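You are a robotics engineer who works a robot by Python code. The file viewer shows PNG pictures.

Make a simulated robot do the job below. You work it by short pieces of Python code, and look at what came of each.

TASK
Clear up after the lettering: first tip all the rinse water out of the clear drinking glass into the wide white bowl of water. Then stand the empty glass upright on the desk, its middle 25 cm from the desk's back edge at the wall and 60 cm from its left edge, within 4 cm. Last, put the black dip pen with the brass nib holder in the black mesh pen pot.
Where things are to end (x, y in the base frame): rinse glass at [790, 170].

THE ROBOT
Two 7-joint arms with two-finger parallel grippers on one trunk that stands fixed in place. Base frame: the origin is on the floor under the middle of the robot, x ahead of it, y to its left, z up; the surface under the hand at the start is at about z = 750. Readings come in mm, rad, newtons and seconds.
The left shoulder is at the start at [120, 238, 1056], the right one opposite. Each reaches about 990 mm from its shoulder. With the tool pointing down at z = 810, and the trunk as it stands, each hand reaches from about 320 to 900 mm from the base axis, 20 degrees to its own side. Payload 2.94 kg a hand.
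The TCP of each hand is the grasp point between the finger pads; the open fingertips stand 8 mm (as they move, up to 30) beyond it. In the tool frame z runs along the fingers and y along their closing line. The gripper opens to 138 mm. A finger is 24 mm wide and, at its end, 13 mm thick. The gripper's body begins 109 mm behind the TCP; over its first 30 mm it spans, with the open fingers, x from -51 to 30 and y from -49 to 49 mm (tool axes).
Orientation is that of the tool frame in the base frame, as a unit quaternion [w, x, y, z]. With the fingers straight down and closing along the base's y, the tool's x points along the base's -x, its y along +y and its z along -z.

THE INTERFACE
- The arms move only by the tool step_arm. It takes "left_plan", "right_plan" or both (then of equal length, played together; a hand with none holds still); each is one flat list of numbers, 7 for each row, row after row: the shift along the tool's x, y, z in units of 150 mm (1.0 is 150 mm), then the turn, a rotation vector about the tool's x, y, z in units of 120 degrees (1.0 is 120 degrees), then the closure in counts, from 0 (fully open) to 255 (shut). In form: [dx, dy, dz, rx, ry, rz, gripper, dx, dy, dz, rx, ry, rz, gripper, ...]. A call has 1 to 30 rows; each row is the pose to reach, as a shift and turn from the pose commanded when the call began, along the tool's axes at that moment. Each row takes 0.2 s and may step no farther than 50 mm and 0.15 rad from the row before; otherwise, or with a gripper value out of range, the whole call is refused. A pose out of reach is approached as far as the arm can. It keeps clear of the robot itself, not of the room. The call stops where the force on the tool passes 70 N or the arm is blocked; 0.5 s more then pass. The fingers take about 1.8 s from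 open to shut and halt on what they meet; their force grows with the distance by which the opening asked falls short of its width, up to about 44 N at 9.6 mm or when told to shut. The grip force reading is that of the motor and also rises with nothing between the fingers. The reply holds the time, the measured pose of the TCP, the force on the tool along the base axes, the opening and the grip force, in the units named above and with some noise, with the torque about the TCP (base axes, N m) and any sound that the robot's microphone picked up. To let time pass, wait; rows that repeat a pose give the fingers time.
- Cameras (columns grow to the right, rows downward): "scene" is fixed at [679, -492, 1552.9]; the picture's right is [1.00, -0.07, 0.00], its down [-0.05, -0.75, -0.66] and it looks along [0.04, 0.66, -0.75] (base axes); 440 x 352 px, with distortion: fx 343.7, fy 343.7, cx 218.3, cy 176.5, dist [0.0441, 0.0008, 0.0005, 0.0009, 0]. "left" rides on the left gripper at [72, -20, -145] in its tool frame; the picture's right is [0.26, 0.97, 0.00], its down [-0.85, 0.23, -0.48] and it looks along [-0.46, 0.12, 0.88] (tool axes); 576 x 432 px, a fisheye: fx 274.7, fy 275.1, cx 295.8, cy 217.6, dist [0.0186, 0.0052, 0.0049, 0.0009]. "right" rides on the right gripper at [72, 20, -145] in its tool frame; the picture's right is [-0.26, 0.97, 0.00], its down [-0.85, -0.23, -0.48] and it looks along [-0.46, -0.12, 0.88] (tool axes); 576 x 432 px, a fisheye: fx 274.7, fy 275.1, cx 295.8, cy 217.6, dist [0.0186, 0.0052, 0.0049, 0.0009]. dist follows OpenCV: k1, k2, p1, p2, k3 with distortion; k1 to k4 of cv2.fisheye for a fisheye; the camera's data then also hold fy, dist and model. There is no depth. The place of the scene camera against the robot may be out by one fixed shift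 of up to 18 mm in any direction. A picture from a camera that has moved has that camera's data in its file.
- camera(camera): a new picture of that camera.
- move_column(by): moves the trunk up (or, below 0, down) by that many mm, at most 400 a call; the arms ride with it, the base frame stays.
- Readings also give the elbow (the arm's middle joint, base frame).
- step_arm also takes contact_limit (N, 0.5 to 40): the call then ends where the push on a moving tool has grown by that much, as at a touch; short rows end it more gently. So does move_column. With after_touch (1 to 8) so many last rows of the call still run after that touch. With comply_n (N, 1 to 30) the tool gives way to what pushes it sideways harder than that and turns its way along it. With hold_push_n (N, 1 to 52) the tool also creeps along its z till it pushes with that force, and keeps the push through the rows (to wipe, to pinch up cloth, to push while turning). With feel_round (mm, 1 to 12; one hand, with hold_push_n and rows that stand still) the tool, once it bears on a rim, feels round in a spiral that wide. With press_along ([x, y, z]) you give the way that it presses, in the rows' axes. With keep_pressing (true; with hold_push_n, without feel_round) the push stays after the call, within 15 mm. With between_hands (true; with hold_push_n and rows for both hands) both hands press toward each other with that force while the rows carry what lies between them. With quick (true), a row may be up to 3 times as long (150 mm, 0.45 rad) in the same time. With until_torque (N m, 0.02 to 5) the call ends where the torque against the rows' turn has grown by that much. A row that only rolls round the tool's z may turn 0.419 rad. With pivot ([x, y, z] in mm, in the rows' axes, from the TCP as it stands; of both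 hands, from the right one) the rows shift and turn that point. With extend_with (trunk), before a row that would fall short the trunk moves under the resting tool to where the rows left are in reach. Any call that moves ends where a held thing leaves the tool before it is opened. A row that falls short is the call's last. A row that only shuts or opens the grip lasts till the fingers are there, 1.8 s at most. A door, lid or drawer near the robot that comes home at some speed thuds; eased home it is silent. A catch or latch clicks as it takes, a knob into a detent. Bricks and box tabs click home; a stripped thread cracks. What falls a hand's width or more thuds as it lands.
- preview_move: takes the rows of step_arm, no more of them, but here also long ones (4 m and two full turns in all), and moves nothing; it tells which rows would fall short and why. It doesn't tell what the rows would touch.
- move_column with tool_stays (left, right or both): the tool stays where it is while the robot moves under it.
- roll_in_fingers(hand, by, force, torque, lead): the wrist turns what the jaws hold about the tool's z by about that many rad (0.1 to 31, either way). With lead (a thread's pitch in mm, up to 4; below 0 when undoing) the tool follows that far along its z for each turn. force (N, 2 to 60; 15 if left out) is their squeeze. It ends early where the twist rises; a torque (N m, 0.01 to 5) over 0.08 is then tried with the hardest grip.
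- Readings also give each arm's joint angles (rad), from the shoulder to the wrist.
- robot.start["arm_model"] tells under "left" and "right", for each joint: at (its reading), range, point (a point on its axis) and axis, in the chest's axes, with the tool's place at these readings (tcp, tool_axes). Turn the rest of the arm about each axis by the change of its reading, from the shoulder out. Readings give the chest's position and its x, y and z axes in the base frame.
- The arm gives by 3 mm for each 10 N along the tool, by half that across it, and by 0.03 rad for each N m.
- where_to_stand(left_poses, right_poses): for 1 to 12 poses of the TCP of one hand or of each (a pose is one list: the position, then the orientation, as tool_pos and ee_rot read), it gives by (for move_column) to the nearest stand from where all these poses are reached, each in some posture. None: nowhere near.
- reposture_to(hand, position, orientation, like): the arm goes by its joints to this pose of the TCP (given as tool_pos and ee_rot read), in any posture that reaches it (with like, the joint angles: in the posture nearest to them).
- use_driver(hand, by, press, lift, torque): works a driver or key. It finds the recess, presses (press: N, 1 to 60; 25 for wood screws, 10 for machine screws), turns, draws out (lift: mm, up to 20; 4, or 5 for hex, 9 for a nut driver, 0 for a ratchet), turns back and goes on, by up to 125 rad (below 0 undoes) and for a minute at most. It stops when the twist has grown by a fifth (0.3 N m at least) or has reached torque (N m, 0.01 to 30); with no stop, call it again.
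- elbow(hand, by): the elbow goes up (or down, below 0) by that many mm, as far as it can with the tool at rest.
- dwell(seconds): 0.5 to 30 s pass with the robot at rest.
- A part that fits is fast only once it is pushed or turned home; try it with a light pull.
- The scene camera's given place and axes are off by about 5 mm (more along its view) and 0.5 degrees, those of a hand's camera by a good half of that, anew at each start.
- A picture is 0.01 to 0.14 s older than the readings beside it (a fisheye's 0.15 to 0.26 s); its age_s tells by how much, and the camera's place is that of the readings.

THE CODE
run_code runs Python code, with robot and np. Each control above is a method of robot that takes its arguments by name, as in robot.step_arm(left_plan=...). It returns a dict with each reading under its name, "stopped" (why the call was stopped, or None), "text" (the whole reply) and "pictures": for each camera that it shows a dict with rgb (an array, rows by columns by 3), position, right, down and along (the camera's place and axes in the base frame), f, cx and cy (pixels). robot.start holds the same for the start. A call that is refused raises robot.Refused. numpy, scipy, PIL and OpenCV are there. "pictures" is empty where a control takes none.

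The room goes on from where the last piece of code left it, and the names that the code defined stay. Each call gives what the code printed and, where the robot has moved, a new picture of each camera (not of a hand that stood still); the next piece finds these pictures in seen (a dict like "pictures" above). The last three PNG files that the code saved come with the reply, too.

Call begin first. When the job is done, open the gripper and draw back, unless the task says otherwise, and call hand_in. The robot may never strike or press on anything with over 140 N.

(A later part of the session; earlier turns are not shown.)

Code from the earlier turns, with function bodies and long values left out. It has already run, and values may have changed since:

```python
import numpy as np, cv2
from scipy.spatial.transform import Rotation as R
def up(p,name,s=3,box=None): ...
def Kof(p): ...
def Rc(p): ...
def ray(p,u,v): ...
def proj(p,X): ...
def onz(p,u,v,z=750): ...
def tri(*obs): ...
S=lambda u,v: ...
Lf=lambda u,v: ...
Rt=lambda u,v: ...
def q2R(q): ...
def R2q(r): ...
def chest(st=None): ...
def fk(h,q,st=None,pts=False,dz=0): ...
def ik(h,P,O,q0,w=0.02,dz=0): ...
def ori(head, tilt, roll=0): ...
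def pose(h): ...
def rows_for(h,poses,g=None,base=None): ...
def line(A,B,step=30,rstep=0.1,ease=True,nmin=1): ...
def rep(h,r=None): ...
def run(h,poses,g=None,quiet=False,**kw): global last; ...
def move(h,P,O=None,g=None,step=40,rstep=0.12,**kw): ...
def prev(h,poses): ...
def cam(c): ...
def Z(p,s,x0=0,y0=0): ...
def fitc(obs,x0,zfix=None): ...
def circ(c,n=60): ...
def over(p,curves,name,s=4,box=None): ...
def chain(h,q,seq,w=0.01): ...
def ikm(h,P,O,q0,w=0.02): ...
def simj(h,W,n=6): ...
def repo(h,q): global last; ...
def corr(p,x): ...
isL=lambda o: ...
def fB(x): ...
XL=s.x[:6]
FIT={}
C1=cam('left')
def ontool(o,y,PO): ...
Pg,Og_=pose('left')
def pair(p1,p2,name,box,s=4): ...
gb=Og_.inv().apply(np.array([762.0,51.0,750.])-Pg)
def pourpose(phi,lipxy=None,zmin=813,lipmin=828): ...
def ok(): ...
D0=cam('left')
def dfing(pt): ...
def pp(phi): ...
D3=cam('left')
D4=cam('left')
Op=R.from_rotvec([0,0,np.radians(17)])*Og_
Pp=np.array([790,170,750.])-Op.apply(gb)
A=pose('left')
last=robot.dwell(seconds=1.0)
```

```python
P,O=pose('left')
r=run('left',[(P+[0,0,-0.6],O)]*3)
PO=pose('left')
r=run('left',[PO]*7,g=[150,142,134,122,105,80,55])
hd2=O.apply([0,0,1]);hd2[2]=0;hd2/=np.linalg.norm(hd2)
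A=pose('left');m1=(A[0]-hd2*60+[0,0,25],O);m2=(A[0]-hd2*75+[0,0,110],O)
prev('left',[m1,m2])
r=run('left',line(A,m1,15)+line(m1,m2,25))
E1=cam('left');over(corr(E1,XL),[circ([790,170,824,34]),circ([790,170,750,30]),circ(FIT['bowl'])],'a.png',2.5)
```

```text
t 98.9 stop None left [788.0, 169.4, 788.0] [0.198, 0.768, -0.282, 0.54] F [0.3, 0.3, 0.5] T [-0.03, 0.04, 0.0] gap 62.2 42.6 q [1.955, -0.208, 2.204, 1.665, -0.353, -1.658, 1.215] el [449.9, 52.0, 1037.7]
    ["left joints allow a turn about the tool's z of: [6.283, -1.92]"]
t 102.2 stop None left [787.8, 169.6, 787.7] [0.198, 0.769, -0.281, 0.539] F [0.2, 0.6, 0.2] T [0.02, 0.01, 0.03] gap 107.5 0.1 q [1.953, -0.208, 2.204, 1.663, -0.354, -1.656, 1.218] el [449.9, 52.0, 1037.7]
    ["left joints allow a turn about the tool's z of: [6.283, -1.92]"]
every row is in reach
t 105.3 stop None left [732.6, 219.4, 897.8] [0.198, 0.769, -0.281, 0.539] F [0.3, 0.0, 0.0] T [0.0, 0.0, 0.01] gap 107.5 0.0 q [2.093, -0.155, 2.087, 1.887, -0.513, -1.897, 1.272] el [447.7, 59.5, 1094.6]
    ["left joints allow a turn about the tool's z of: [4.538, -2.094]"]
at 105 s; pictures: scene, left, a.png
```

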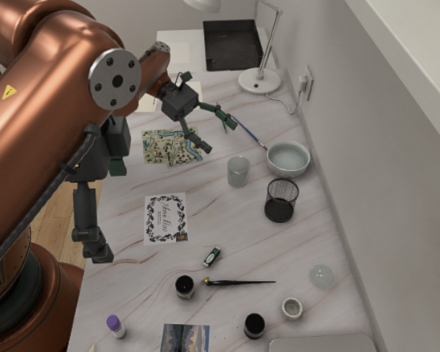

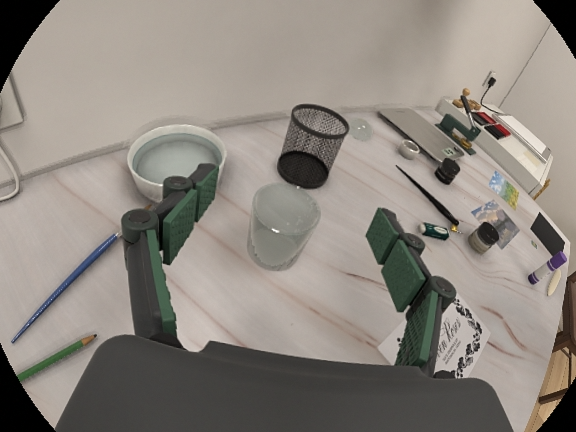

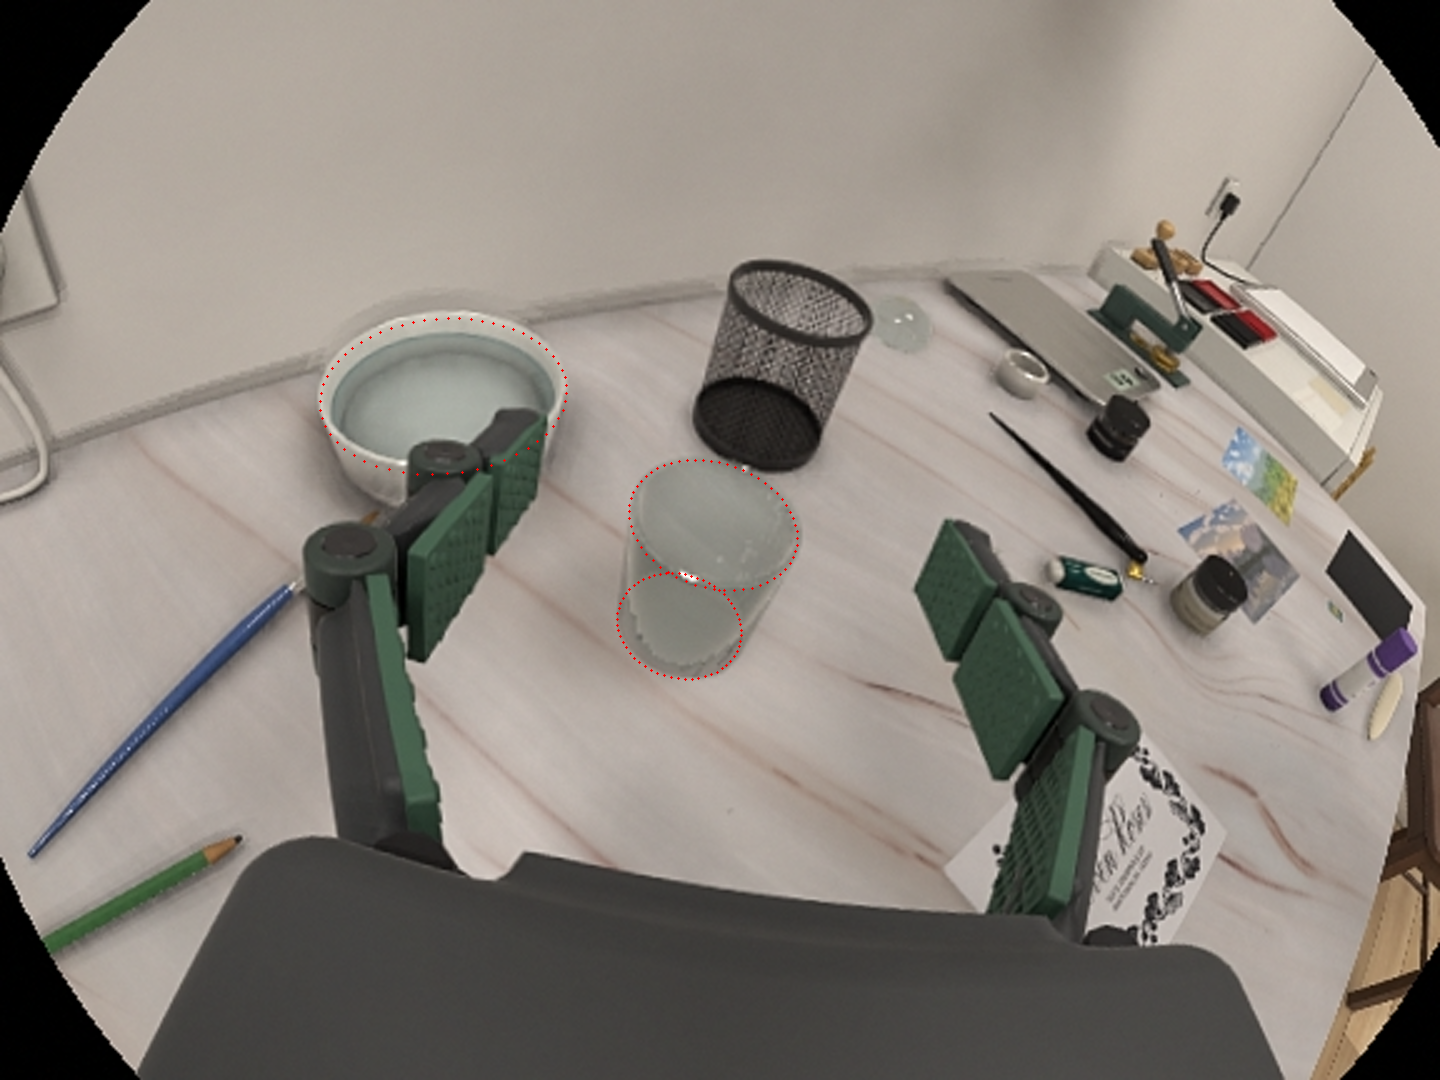

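```python
r=move('left',[720,240,960],ori(-42,25),step=25)
q=np.array(last['right_joint angles'])
print('plan');chain('right',q,[([705,-150,900],ori(-2,75,180)),([710,-150,782],ori(-2,75,180)),([710,-150,980],ori(-2,75,180)),([760,-100,1020],ori(10,50,-90)),([800,-50,1020],ori(15,20,0)),([880,45,1020],ori(20,15,0)),([895,52,885],ori(20,35,0))])
r=move('right',[715,-150,880],ori(-2,75,180))
R1=cam('right');up(R1,'a.png',2.5)
E2=cam('left');up(E2,'b.png',6,(350,110,550,290))
```

```text
t 106.7 stop None left [719.2, 239.9, 958.3] [0.196, 0.785, -0.303, 0.503] F [-0.4, 0.8, 0.8] T [-0.04, 0.02, -0.01] gap 107.5 0.0 q [2.224, -0.054, 2.08, 1.829, -0.766, -1.89, 1.26] el [445.3, 77.5, 1162.4]
    ["left joints allow a turn about the tool's z of: [4.363, -1.92]"]
plan
[ 705 -150  900] [ 1.88  1.03 -1.42  1.47 -1.51  1.42 -2.25] 0.0 0.0 [ 433. -427. 1149.] [ 638. -148. 1148.]
[ 710 -150  782] [ 1.73  0.97 -1.48  1.48 -1.63  1.25 -2.2 ] 0.0 0.0 [ 446. -425. 1096.] [ 643. -148. 1030.]
[ 710 -150  980] [ 1.98  1.02 -1.38  1.37 -1.45  1.54 -2.32] 0.0 0.0 [ 428. -416. 1180.] [ 643. -148. 1228.]
[ 760 -100 1020] [ 1.93  1.04 -1.24  1.55 -1.77  1.28 -0.75] 0.0 0.0 [ 426. -427. 1169.] [ 597. -129. 1217.]
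[ 800  -50 1020] [ 1.41  0.85 -0.66  1.81 -2.55  1.21  0.86] 0.0 0.0 [ 447. -423.  999.] [ 567. -112. 1108.]
[ 880   45 1020] [ 1.5   0.61 -0.73  1.44 -2.65  0.95  0.77] 0.0 0.0 [ 481. -335.  995.] [ 647.  -40. 1087.]
[895  52 885] [ 1.49  0.49 -0.77  1.15 -2.44  1.01  0.54] 0.0 0.0 [ 486. -292.  973.] [ 697.  -20. 1032.]
t 110.7 stop None right [714.6, -152.7, 880.7] [0.13, 0.017, 0.991, -0.003] F [-0.2, 0.0, -0.8] T [-0.04, -0.02, -0.02] gap 138.2 0.1 q [1.916, 1.018, -1.534, 1.449, -1.475, 1.33, -2.267] el [435.4, -423.4, 1158.6]
    ["right joints allow a turn about the tool's z of: [5.236, -0.698]"]
at 111 s; pictures: scene, right, left, a.png, b.png
```

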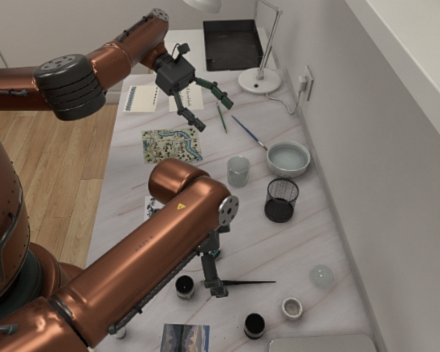

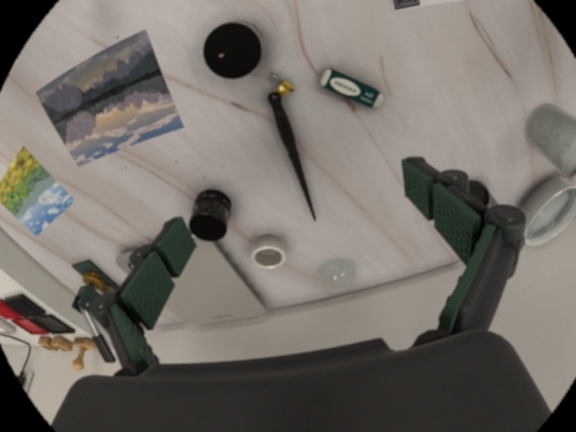

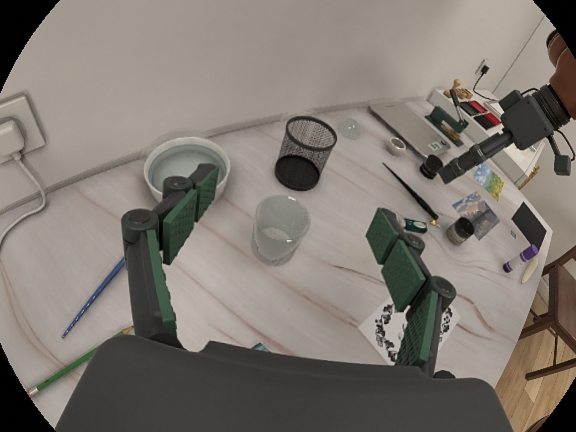

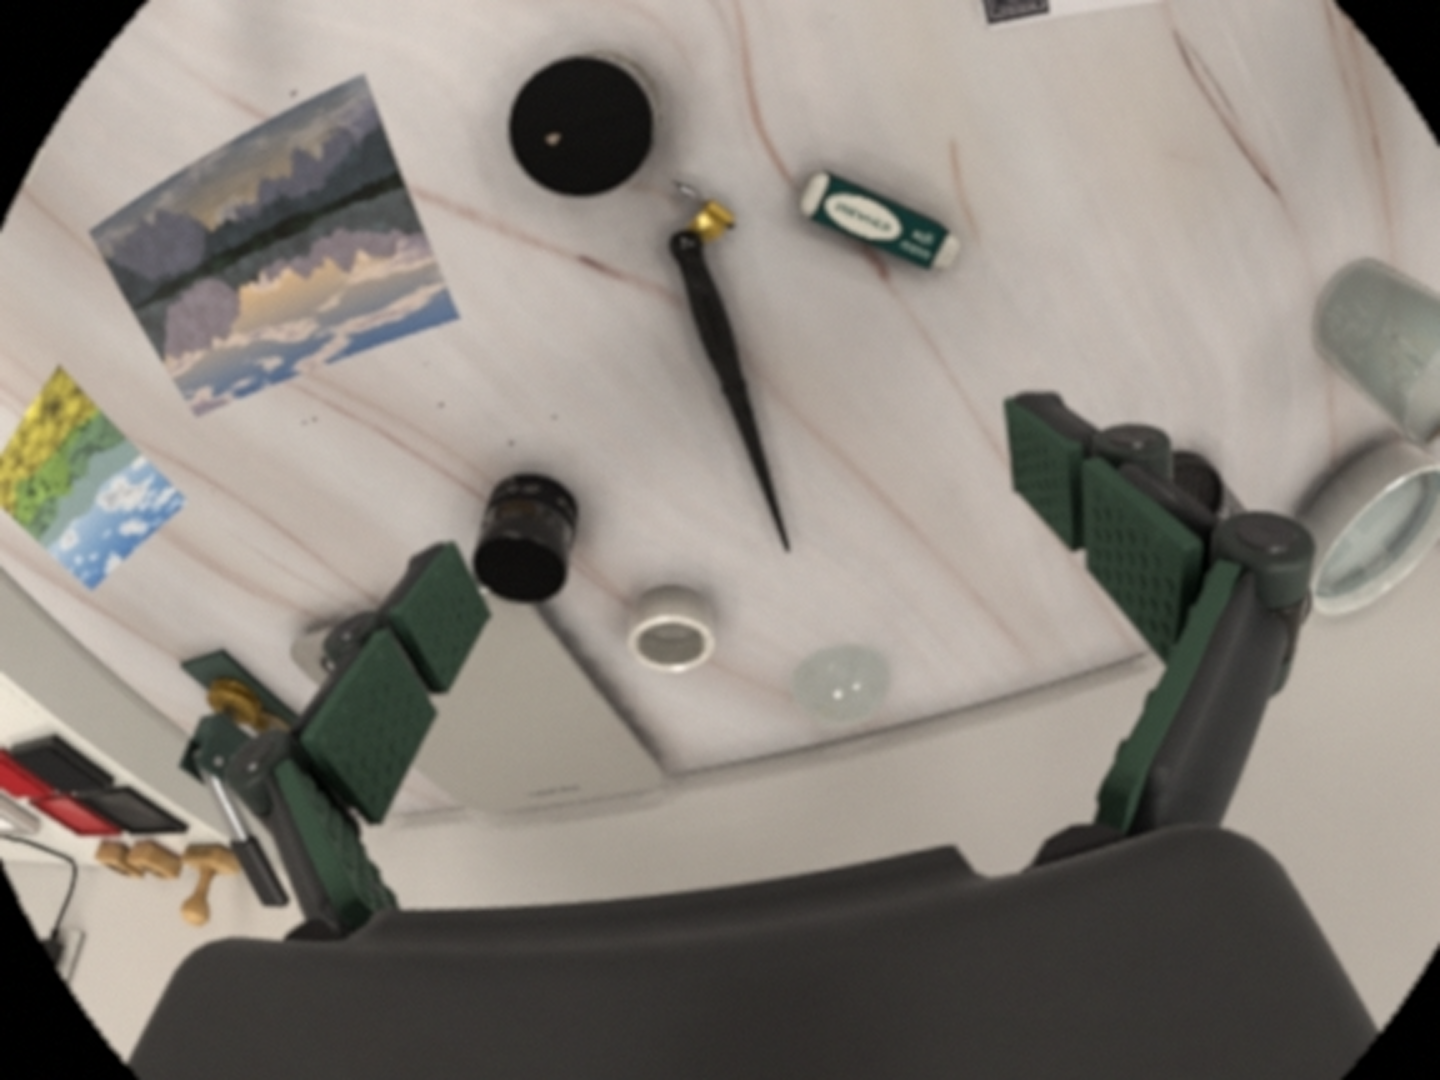

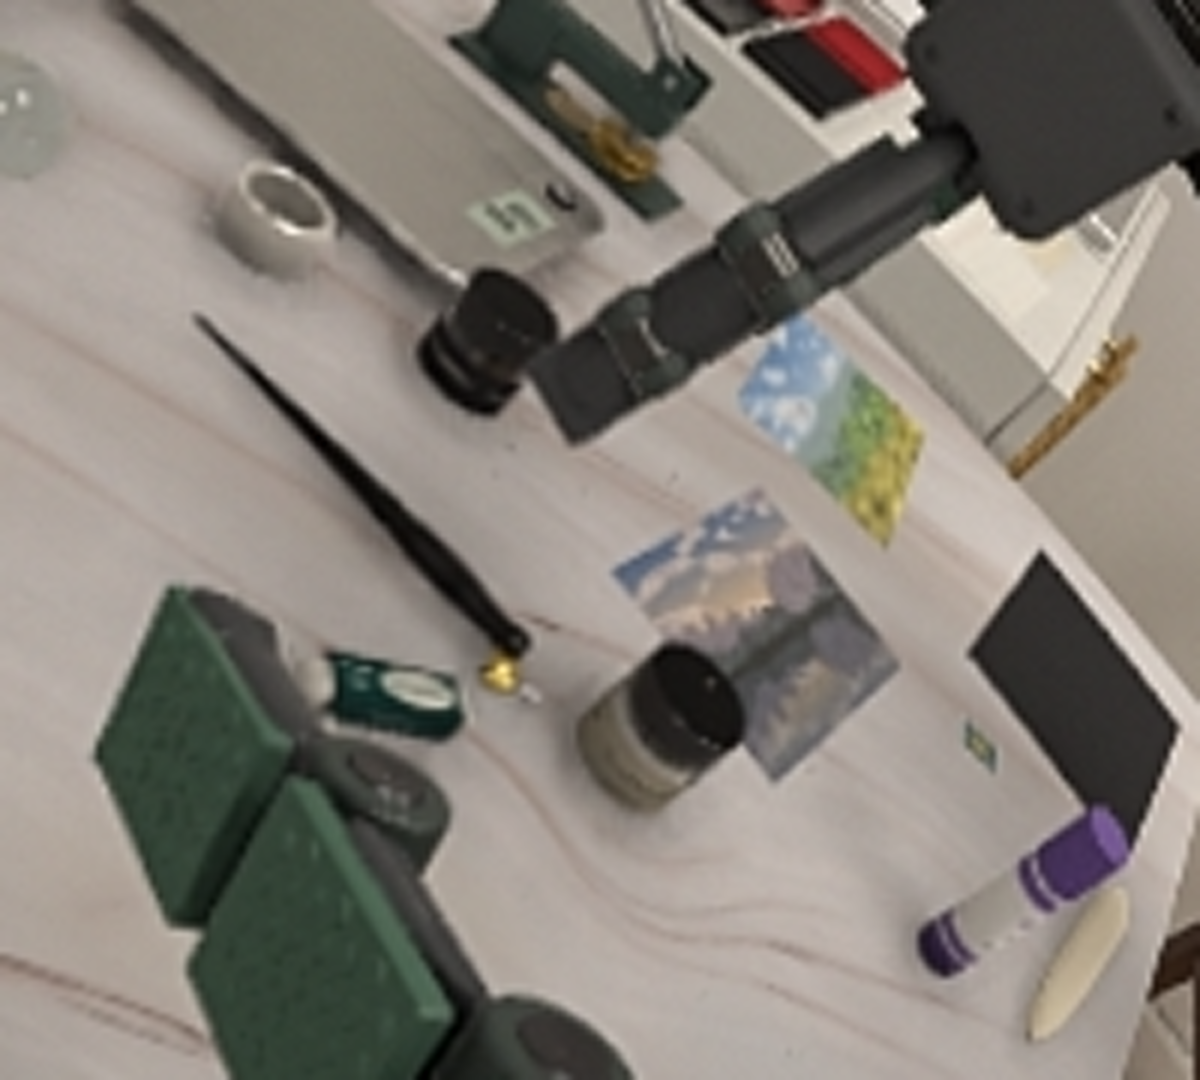

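```python
r1=Z(R1,2.5);e2z=Z(corr(E2,XL),6,350,110);c1=Z(corr(C1,XL),2.5)
print('tail',tri(r1(788,551),e2z(196,317),c1(834,293)))
print('head',tri(r1(686,245),e2z(514,640),c1(1100,461)))
print('brass',tri(r1(712,220),e2z(500,675),c1(1100,484)))
print('nib',tri(r1(674,181),e2z(542,701),c1(1131,497)))
print('jar top',tri(r1(581,126),e2z(695,702),c1(1228,470)))
print('eraser',onz(*r1(808,205),756),onz(*r1(945,268),756),onz(*r1(826,173),756))
for uv in[(686,245),(695,275),(708,315),(722,355),(740,400),(765,480)]: print(uv,onz(*r1(*uv),758).round(1))
# widths
im=cv2.cvtColor(R1['rgb'],cv2.COLOR_RGB2GRAY).astype(float)
for v in range(96,220,8):
    uc=int(round(274+(v-98)*(315-274)/(220-98)));seg=im[v,uc-12:uc+13];bg=np.percentile(seg,85);w=np.clip((bg-seg)/(bg-15),0,1);w[w<.15]=0
    u=(w*np.arange(uc-12,uc+13)).sum()/w.sum();a=onz(R1,u-w.sum()/2,v,757);b_=onz(R1,u+w.sum()/2,v,757)
    print(v,onz(R1,u,v,757).round(1),round(abs(a[1]-b_[1]),1))
up(R1,'a.png',8,(230,55,350,230))
```

```text
tail (array([ 851.7, -156.4,  751.5]), [0.2, 1.5, 1.4])
head (array([ 687.1, -153.5,  758.2]), [3.0, 2.5, 1.0])
brass (array([ 681.6, -141.6,  753.6]), [2.4, 2.4, 1.4])
nib (array([ 664.4, -150. ,  753.8]), [3.8, 3.5, 1.7])
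jar top (array([ 631. , -167.3,  789.6]), [3.9, 2.2, 2.9])
eraser [ 683.152 -106.514  756.   ] [721.482 -59.977 756.   ] [673.103 -97.27  756.   ]
(686, 245) [ 684.  -153.1  758. ]
(695, 275) [ 696.4 -153.7  758. ]
(708, 315) [ 713.7 -154.2  758. ]
(722, 355) [ 732.1 -154.4  758. ]
(740, 400) [ 754.5 -153.6  758. ]
(765, 480) [ 798.4 -154.9  758. ]
96 [ 682.8 -152.5  757. ] 9.0
104 [ 690.7 -153.9  757. ] 9.3
112 [ 699.4 -153.4  757. ] 9.3
120 [ 708.  -153.6  757. ] 10.6
128 [ 716.8 -153.9  757. ] 11.5
136 [ 725.9 -154.2  757. ] 11.2
144 [ 735.4 -154.3  757. ] 10.2
152 [ 745.2 -154.1  757. ] 9.1
160 [ 755.2 -154.5  757. ] 8.4
168 [ 765.7 -154.5  757. ] 8.0
176 [ 776.4 -154.9  757. ] 7.0
184 [ 787.8 -155.   757. ] 6.8
192 [ 799.7 -155.   757. ] 6.0
200 [ 812.  -155.3  757. ] 4.6
208 [ 825.  -155.5  757. ] 3.8
216 [ 838.7 -155.9  757. ] 2.5
at 111 s; pictures: a.png
```

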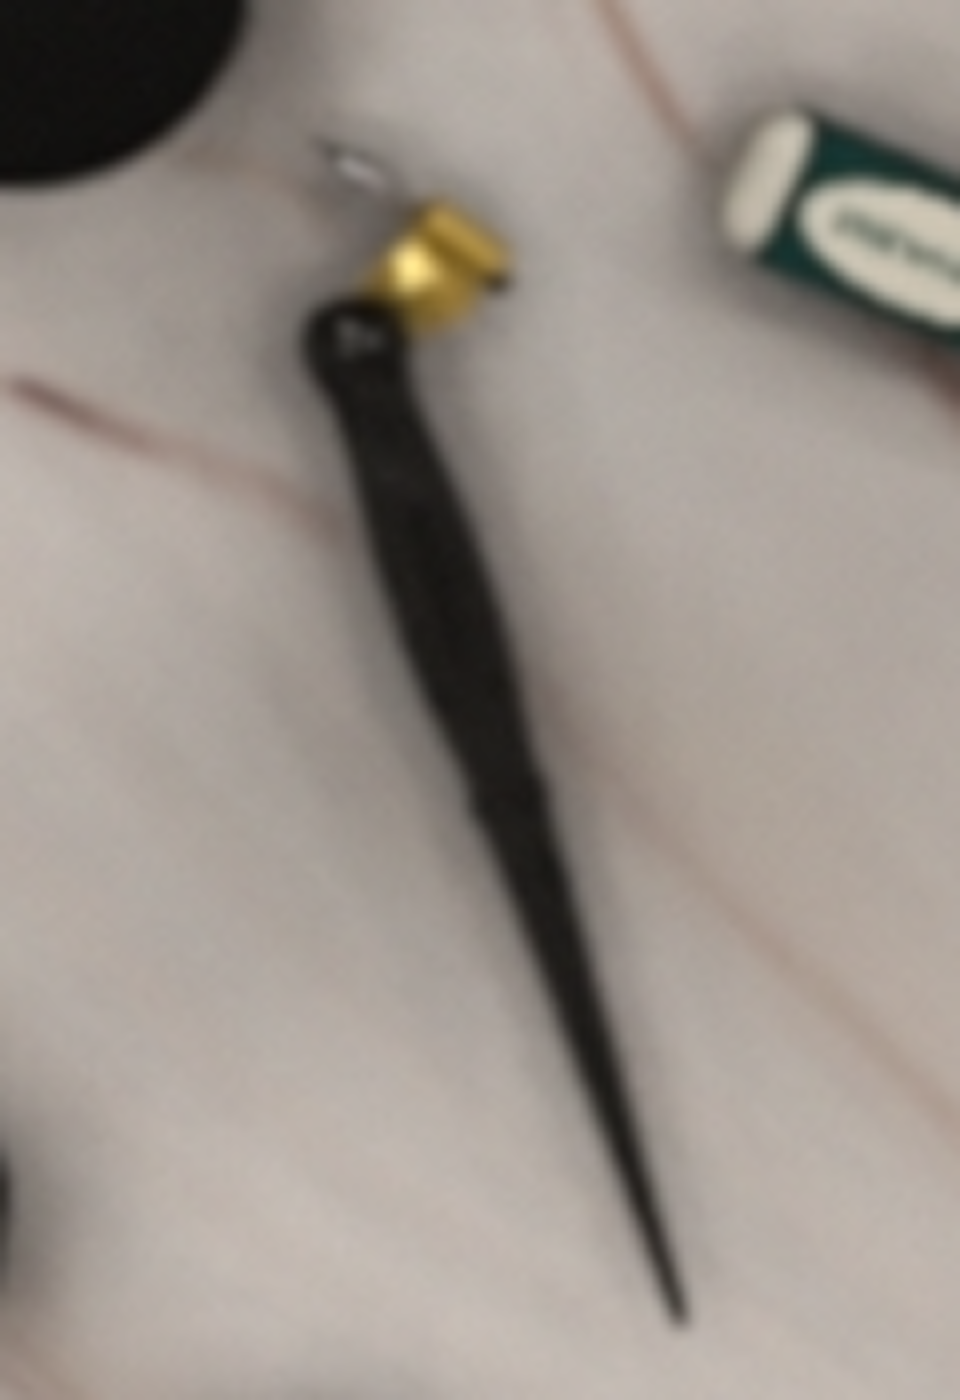

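```python
Ok=ori(-1,82,180)
Pk=np.array([718,-153.8,756.])-Ok.apply([0,0,26]);print(Pk)
r=move('right',Pk+[0,0,60],Ok,g=185,step=20)
r=run('right',[pose('right')]*3,g=185)
r=move('right',Pk+[0,0,18],Ok,step=12)
R2=cam('right');over(R2,[[[x,-153.8-(x-718)*0.018,756-(x-718)*.033] for x in range(685,852,6)],[Pk+Ok.apply([0,0,26])+[0,y,0] for y in range(-20,21,2)]],'a.png',4,(160,60,440,330))
E3=cam('left');up(E3,'b.png',6,(350,110,550,290))
```

```text
[ 714.382 -153.737  781.747]
t 112.0 stop None right [713.3, -153.5, 840.1] [0.071, 0.01, 0.997, 0.002] F [-0.4, -0.2, 0.1] T [-0.02, 0.0, 0.0] gap 36.6 0.0 q [1.848, 0.962, -1.538, 1.342, -1.412, 1.358, -2.363] el [448.5, -411.3, 1131.4]
    ["right joints allow a turn about the tool's z of: [5.411, -0.524]"]
t 112.7 stop None right [713.5, -153.5, 840.0] [0.071, 0.01, 0.997, 0.002] F [-1.1, -0.7, 0.6] T [-0.04, 0.03, -0.01] gap 37.0 0.0 q [1.848, 0.962, -1.538, 1.34, -1.412, 1.358, -2.361] el [448.5, -411.3, 1131.4]
    ["right joints allow a turn about the tool's z of: [5.411, -0.524]"]
t 114.3 stop None right [714.4, -151.4, 801.0] [0.07, 0.011, 0.997, -0.003] F [-1.3, 0.1, -0.6] T [0.0, 0.01, -0.01] gap 37.6 0.1 q [1.826, 0.942, -1.587, 1.344, -1.426, 1.295, -2.349] el [451.2, -404.5, 1118.8]
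    ["right joints allow a turn about the tool's z of: [5.411, -0.524]"]
at 114 s; pictures: scene, right, a.png, b.png
```

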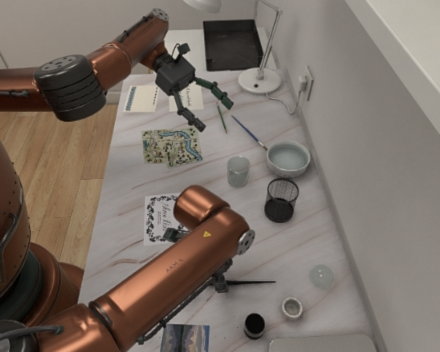

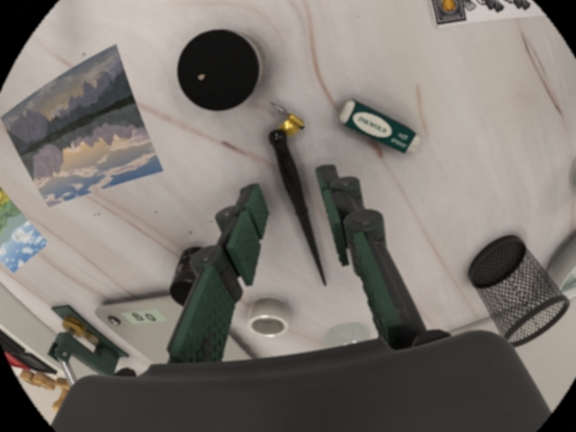

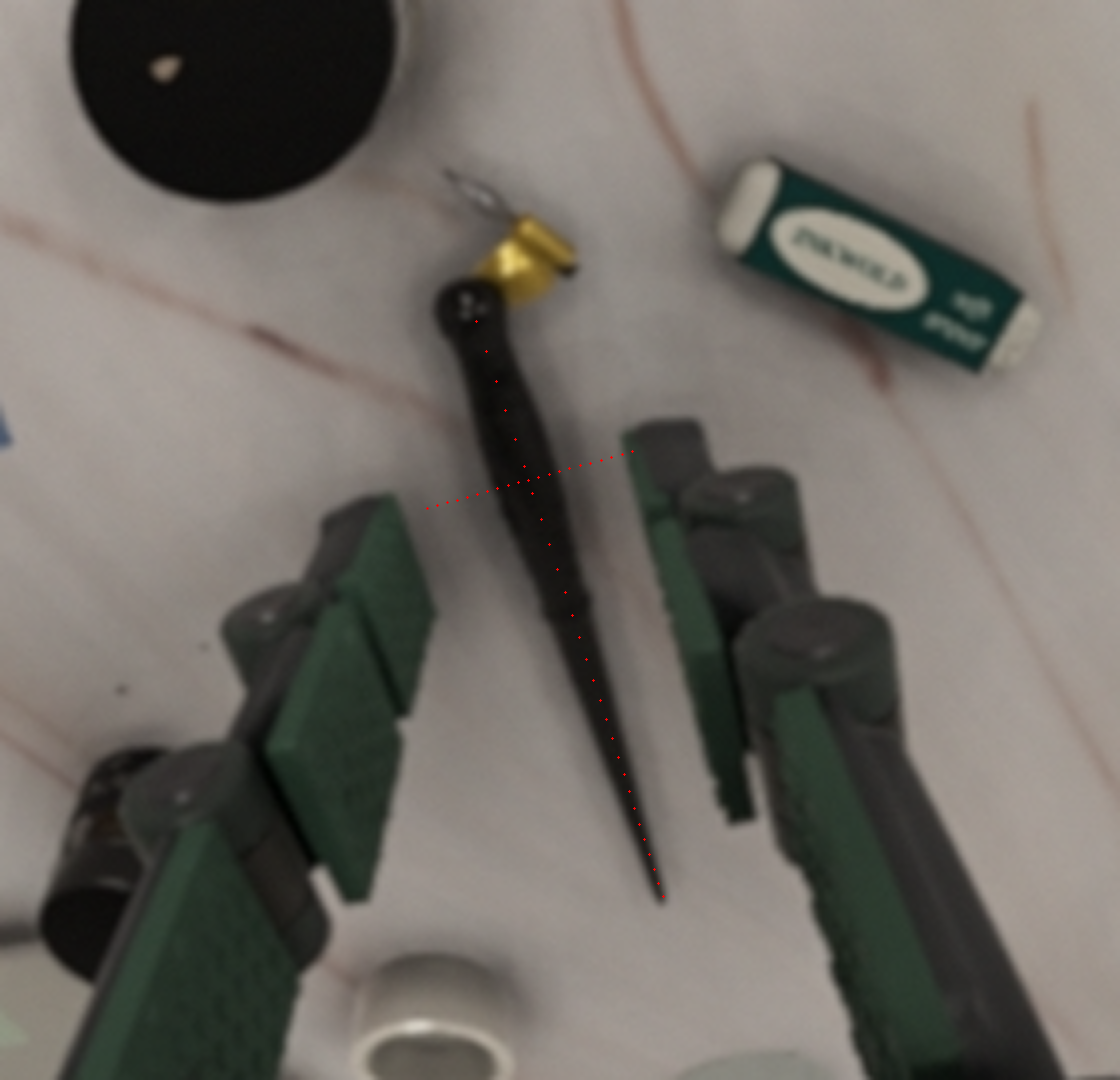

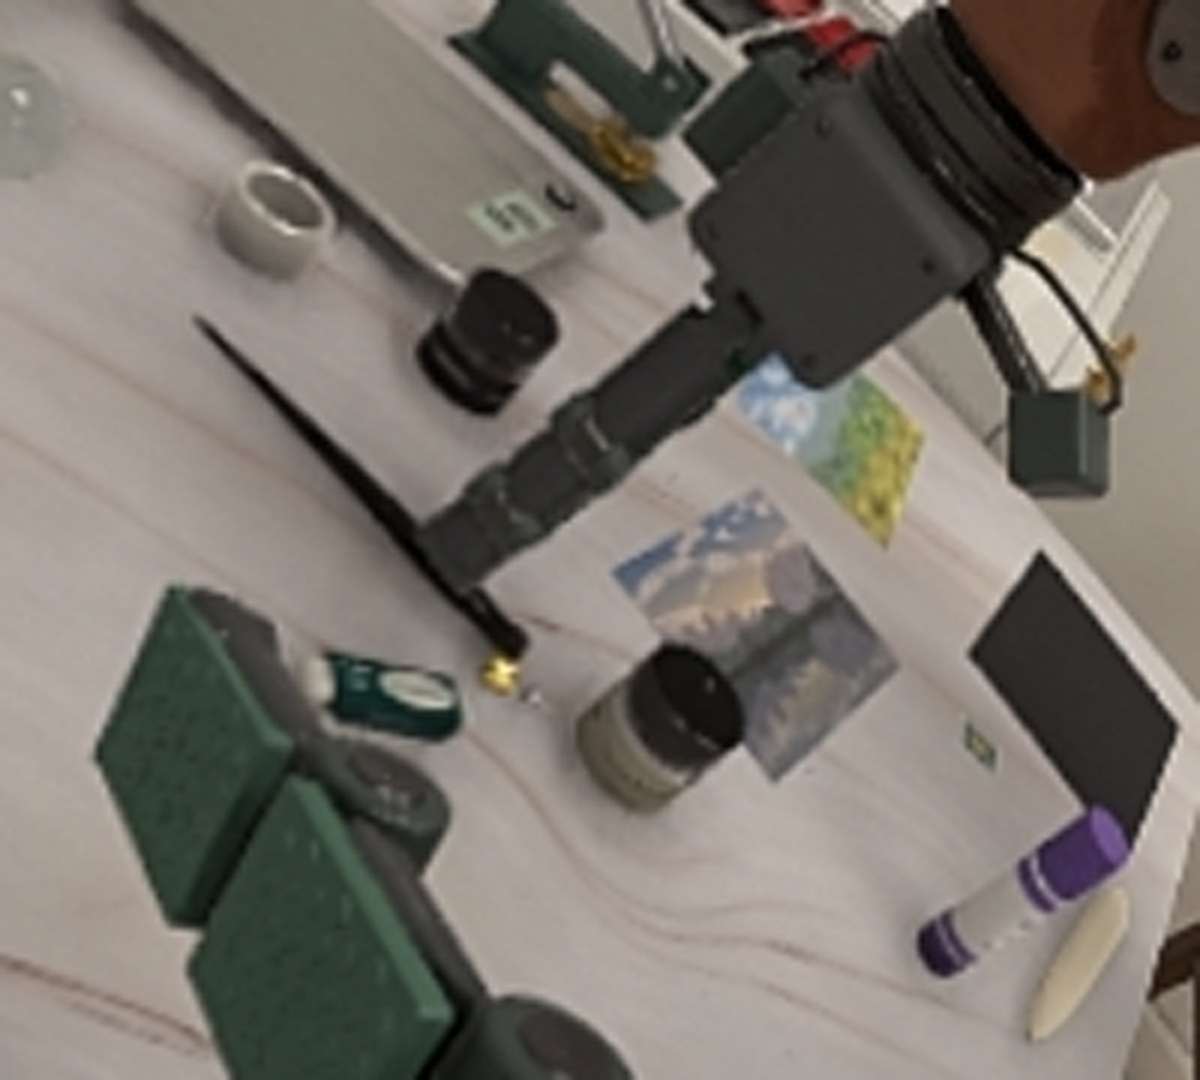

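```python
Pk=Pk+[0.5,-0.5,0]
r=move('right',Pk+[0,0,7],Ok,step=6)
r=run('right',line(pose('right'),(Pk+[0,0,-6],Ok),step=1.2,ease=False),contact_limit=3)
last=robot.dwell(seconds=1.0);rep('right')
R3=cam('right');up(R3,'a.png',5,(190,90,410,310))
```

```text
t 115.5 stop None right [716.6, -154.2, 788.7] [0.07, 0.006, 0.998, -0.002] F [-0.2, 0.6, -0.7] T [0.0, -0.03, 0.02] gap 37.3 0.1 q [1.803, 0.939, -1.588, 1.34, -1.436, 1.276, -2.361] el [454.0, -409.3, 1111.6]
    ["right joints allow a turn about the tool's z of: [5.411, -0.524]"]
t 118.0 stop stopped in row 10 (right hand): the force on the tool changed by as much as was asked; the commanded pose now lies on the row's line, as far along as the tool got right [714.1, -154.3, 782.0] [0.069, 0.006, 0.998, 0.001] F [-1.3, -0.5, 1.1] T [-0.04, 0.01, 0.01] gap 37.5 0.1 q [1.791, 0.939, -1.587, 1.346, -1.44, 1.262, -2.36] el [453.4, -410.7, 1107.7]
    ["right joints allow a turn about the tool's z of: [5.411, -0.524]", "stopped in row 10 (right hand): the force on the tool changed by as much as was asked; the commanded pose now lies on the row's line, as far along as the tool got"]
t 119.0 stop None right [714.1, -154.4, 782.1] [0.07, 0.006, 0.998, 0.003] F [0.0, 1.1, 1.4] T [-0.03, 0.02, -0.01] gap 37.2 0.1 q [1.791, 0.941, -1.587, 1.346, -1.44, 1.262, -2.36] el [453.4, -410.7, 1107.7]
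at 119 s; pictures: scene, right, a.png
```

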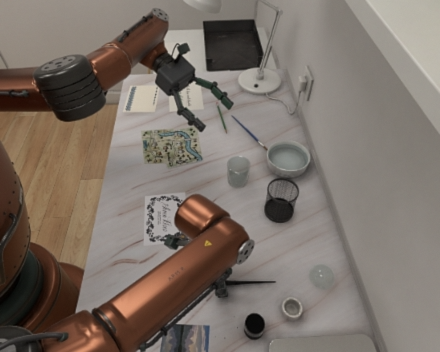

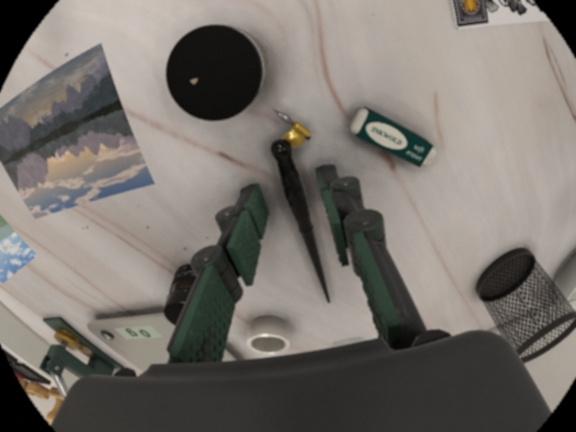

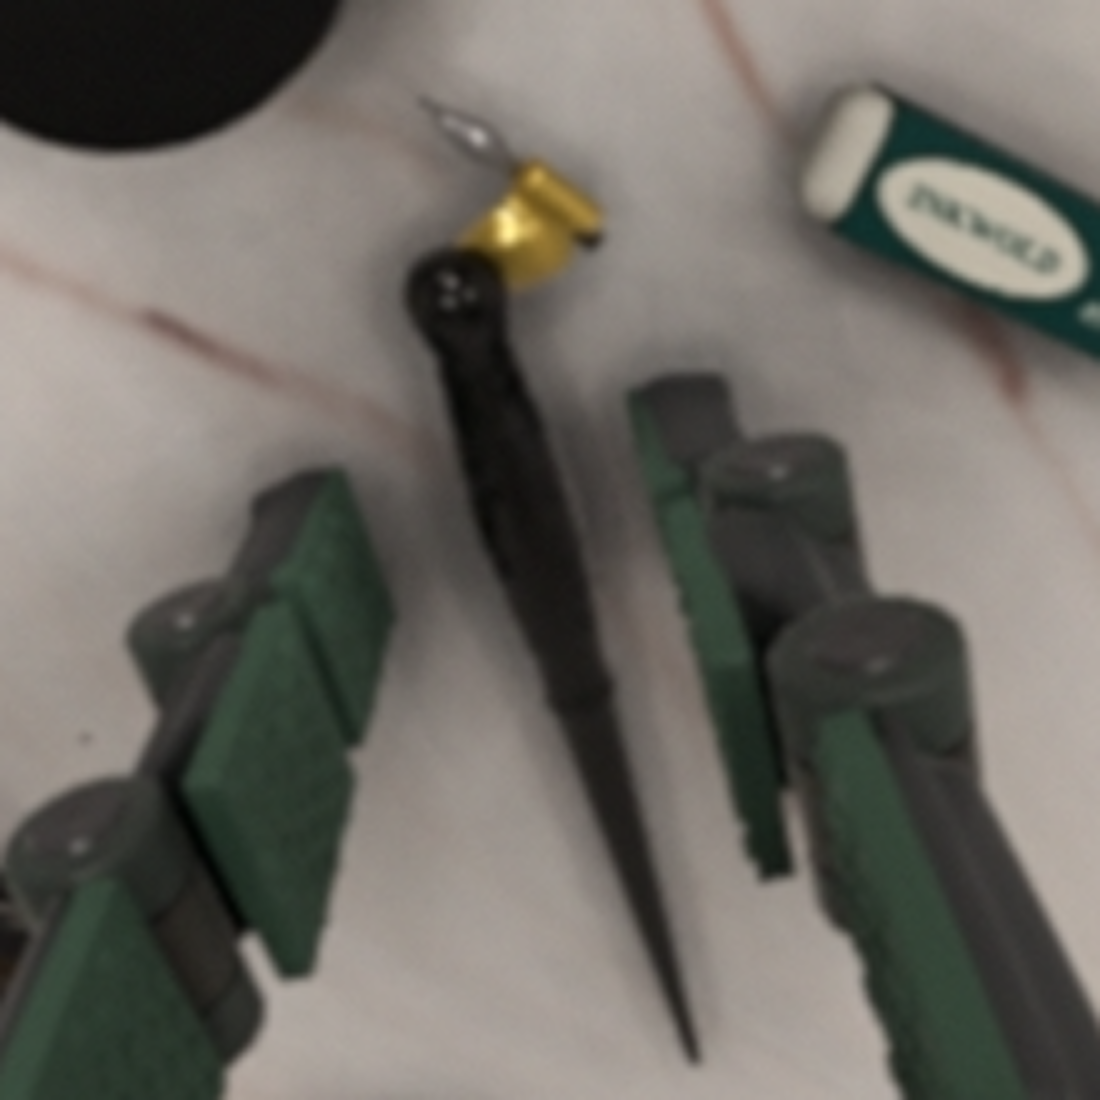

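```python
P,O=pose('right')
r=run('right',[(P+[0,0,0.7],O)]*7,g=[185,205,220,228,236,243,250])
last=robot.dwell(seconds=1.0);rep('right')
Pq,Oq=pose('right');R4=cam('right')
r=move('right',Pq+[0,0,12],Oq,step=4)
R5=cam('right');pair(R4,R5,'a.png',(230,90,370,320),5)
```

```text
t 121.1 stop None right [714.4, -153.3, 782.6] [0.069, 0.006, 0.998, 0.003] F [-0.2, 0.2, 1.3] T [-0.01, 0.02, 0.02] gap 13.4 39.7 q [1.791, 0.939, -1.585, 1.342, -1.438, 1.265, -2.36] el [453.4, -410.7, 1107.7]
    ["right joints allow a turn about the tool's z of: [5.411, -0.524]"]
t 122.1 stop None right [714.5, -153.4, 782.6] [0.069, 0.006, 0.998, 0.003] F [-1.5, 1.0, 1.1] T [0.01, -0.02, 0.0] gap 13.4 43.7 q [1.791, 0.939, -1.585, 1.342, -1.436, 1.265, -2.361] el [453.4, -410.7, 1107.7]
t 123.6 stop None right [714.9, -155.3, 793.4] [0.068, 0.006, 0.998, 0.002] F [0.3, -0.2, 0.4] T [-0.02, 0.01, 0.0] gap 13.4 43.5 q [1.805, 0.948, -1.578, 1.347, -1.429, 1.285, -2.363] el [451.7, -410.2, 1113.9]
    ["right joints allow a turn about the tool's z of: [5.411, -0.524]"]
at 124 s; pictures: scene, right, a.png
```

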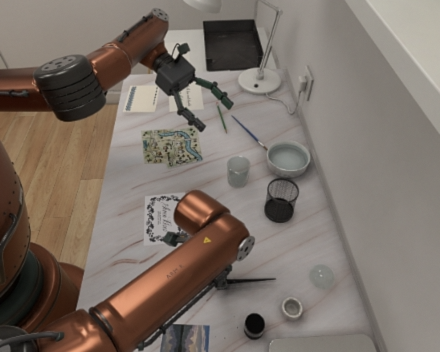

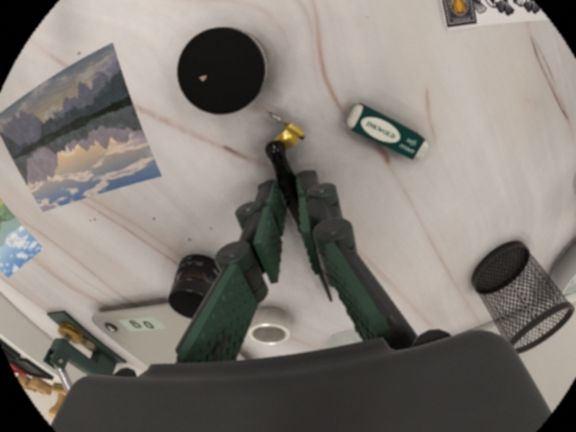

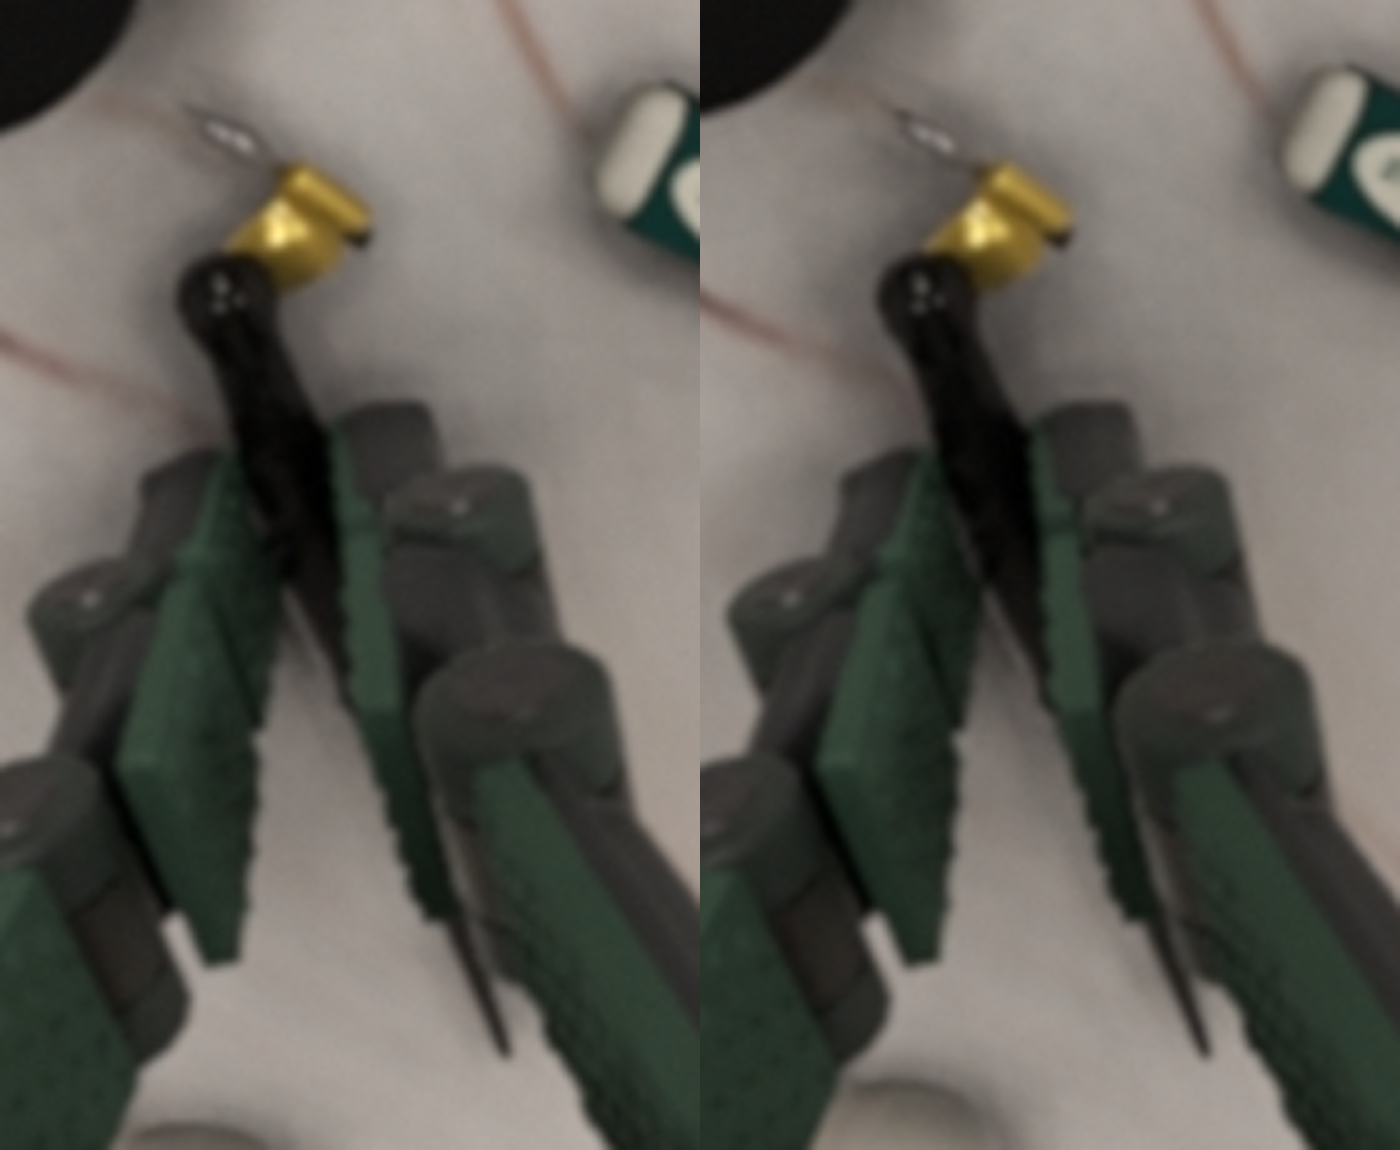

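```python
tailT=Oq.inv().apply(onz(R4,230+506/5-.4,90+1056/5-.4,751.5)-Pq);headT=Oq.inv().apply(onz(R4,230+228/5-.4,90+300/5-.4,757)-Pq);print(tailT,headT)
r=move('right',[720,-150,980],Oq,step=25)
s_=(1-np.cos(np.pi*np.arange(1,46)/45))/2
path=[(np.array([720,-150,980])+t*np.array([80,90,30]),ori(-1+21*t,82-72*t,-180+180*t)) for t in s_]
prev('right',path[4::5])
print(min((P+O.apply(tailT))[2] for P,O in path))
if abs(last['right_finger_gap']-13.4)<1.5: r=run('right',path)
R6=cam('right');pair(R5,R6,'a.png',(230,90,370,320),5)
```

```text
[-132.111    0.994   49.756] [32.818 -3.663 21.263]
t 126.4 stop None right [719.0, -149.0, 981.0] [0.068, 0.006, 0.998, 0.002] F [0.3, 0.1, -0.3] T [-0.04, 0.03, 0.0] gap 13.4 43.6 q [2.018, 0.951, -1.48, 1.189, -1.318, 1.581, -2.461] el [438.6, -389.4, 1189.0]
    ["right joints allow a turn about the tool's z of: [5.585, -0.524]"]
every row is in reach
870.0645787593232
t 137.8 stop None right [798.5, -59.3, 1009.6] [-0.113, 0.754, 0.132, 0.633] F [-0.4, -0.1, 0.1] T [-0.01, 0.02, -0.02] gap 13.4 43.5 q [1.578, 1.07, -1.072, 1.904, -2.716, 0.881, 1.274] el [422.3, -467.2, 1075.8]
    ["right joints allow a turn about the tool's z of: [3.142, -4.887]"]
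at 138 s; pictures: scene, right, a.png
```

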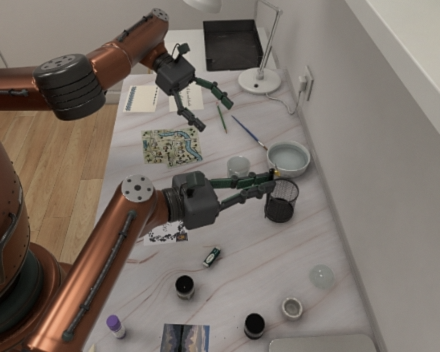

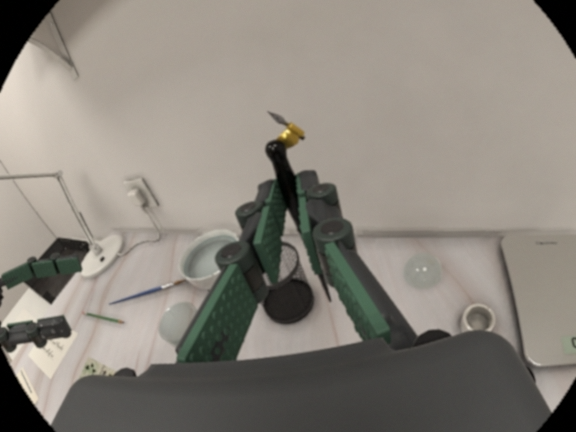

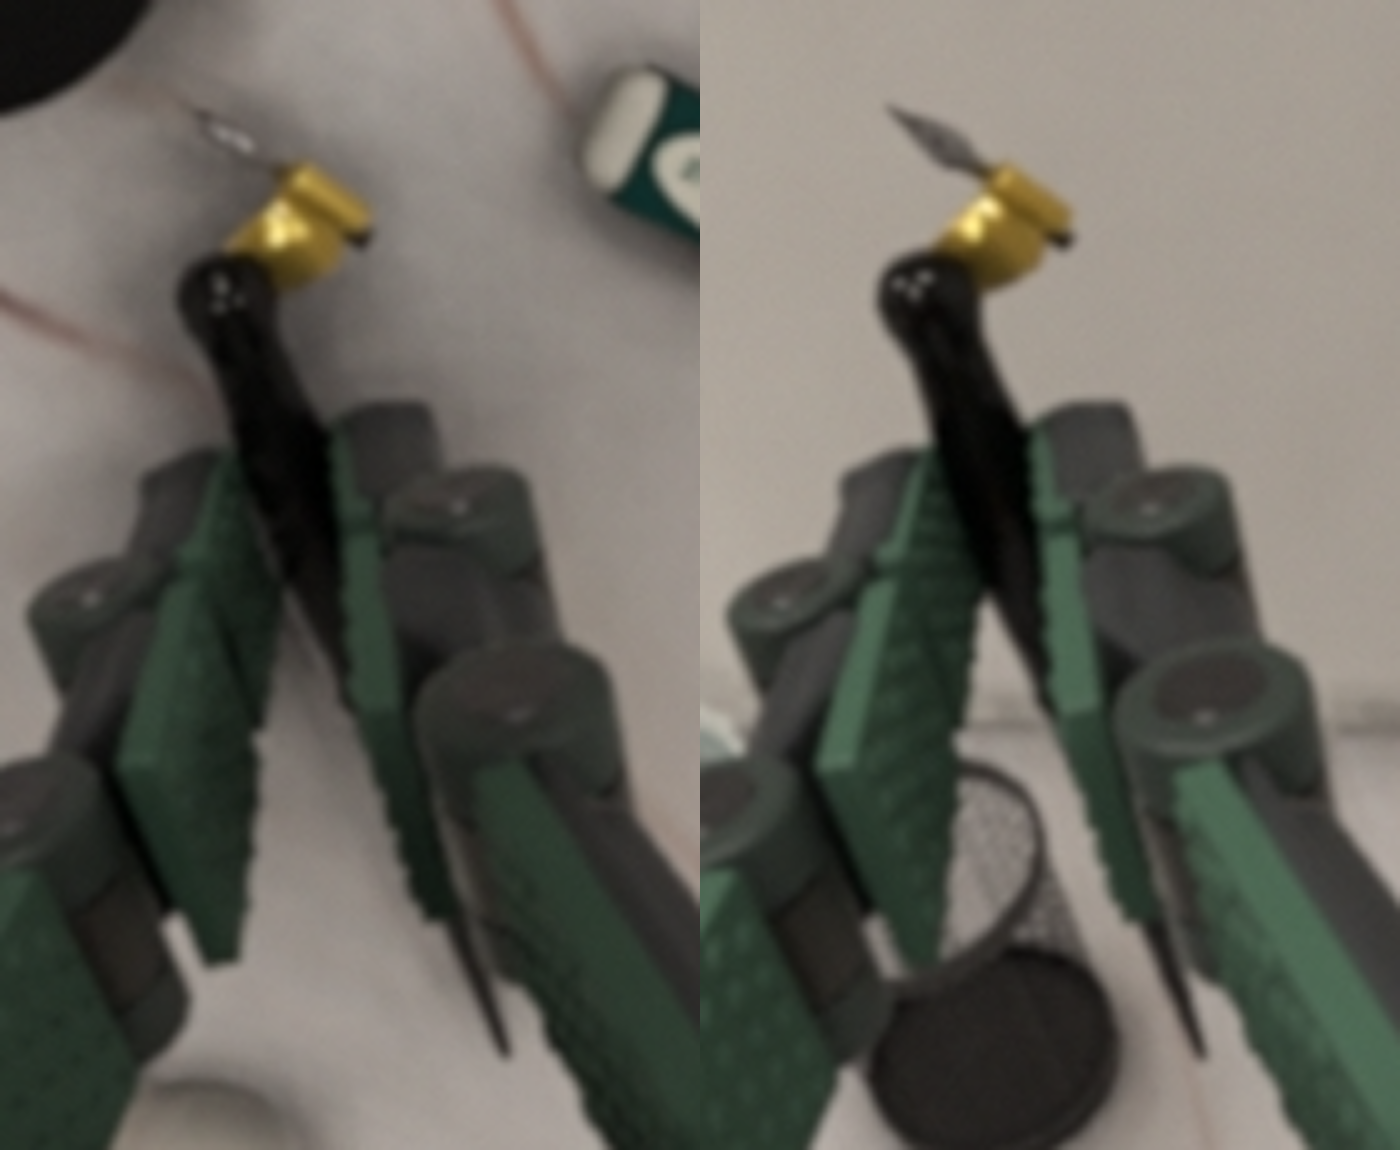

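```python
POT=np.array([890,52.5]);hh=np.array([np.cos(np.radians(20)),np.sin(np.radians(20))])
def penpose(off,z,tilt):
    O=ori(20,tilt,0);return np.r_[POT+hh*off,z]-O.apply(tailT),O
r=move('right',*penpose(0,872,10),step=25)
prev('right',[penpose(0,840,10),penpose(-10,800,20),penpose(-24,756,36)])
P,O=pose('right');pen=np.array([P+O.apply(tailT*(1-t)+headT*t) for t in np.linspace(0,1,25)])
E4=cam('left');over(corr(E4,XL),[pen,circ([*POT,849,41])],'a.png',5,(240,0,440,200))
R7=cam('right');over(R7,[pen,circ([*POT,849,41])],'b.png',4,(190,100,420,380))
up(cam('scene'),'c.png',6,(220,120,360,240))
```

```text
t 139.9 stop None right [865.7, 44.2, 1011.4] [-0.114, 0.753, 0.132, 0.634] F [1.0, -0.3, -0.1] T [0.0, 0.02, 0.0] gap 13.4 43.1 q [1.674, 0.756, -1.098, 1.557, -2.747, 0.866, 1.208] el [478.8, -358.8, 1061.3]
    ["right joints allow a turn about the tool's z of: [2.443, -5.76]"]
every row is in reach
at 140 s; pictures: scene, right, a.png, b.png, c.png
```

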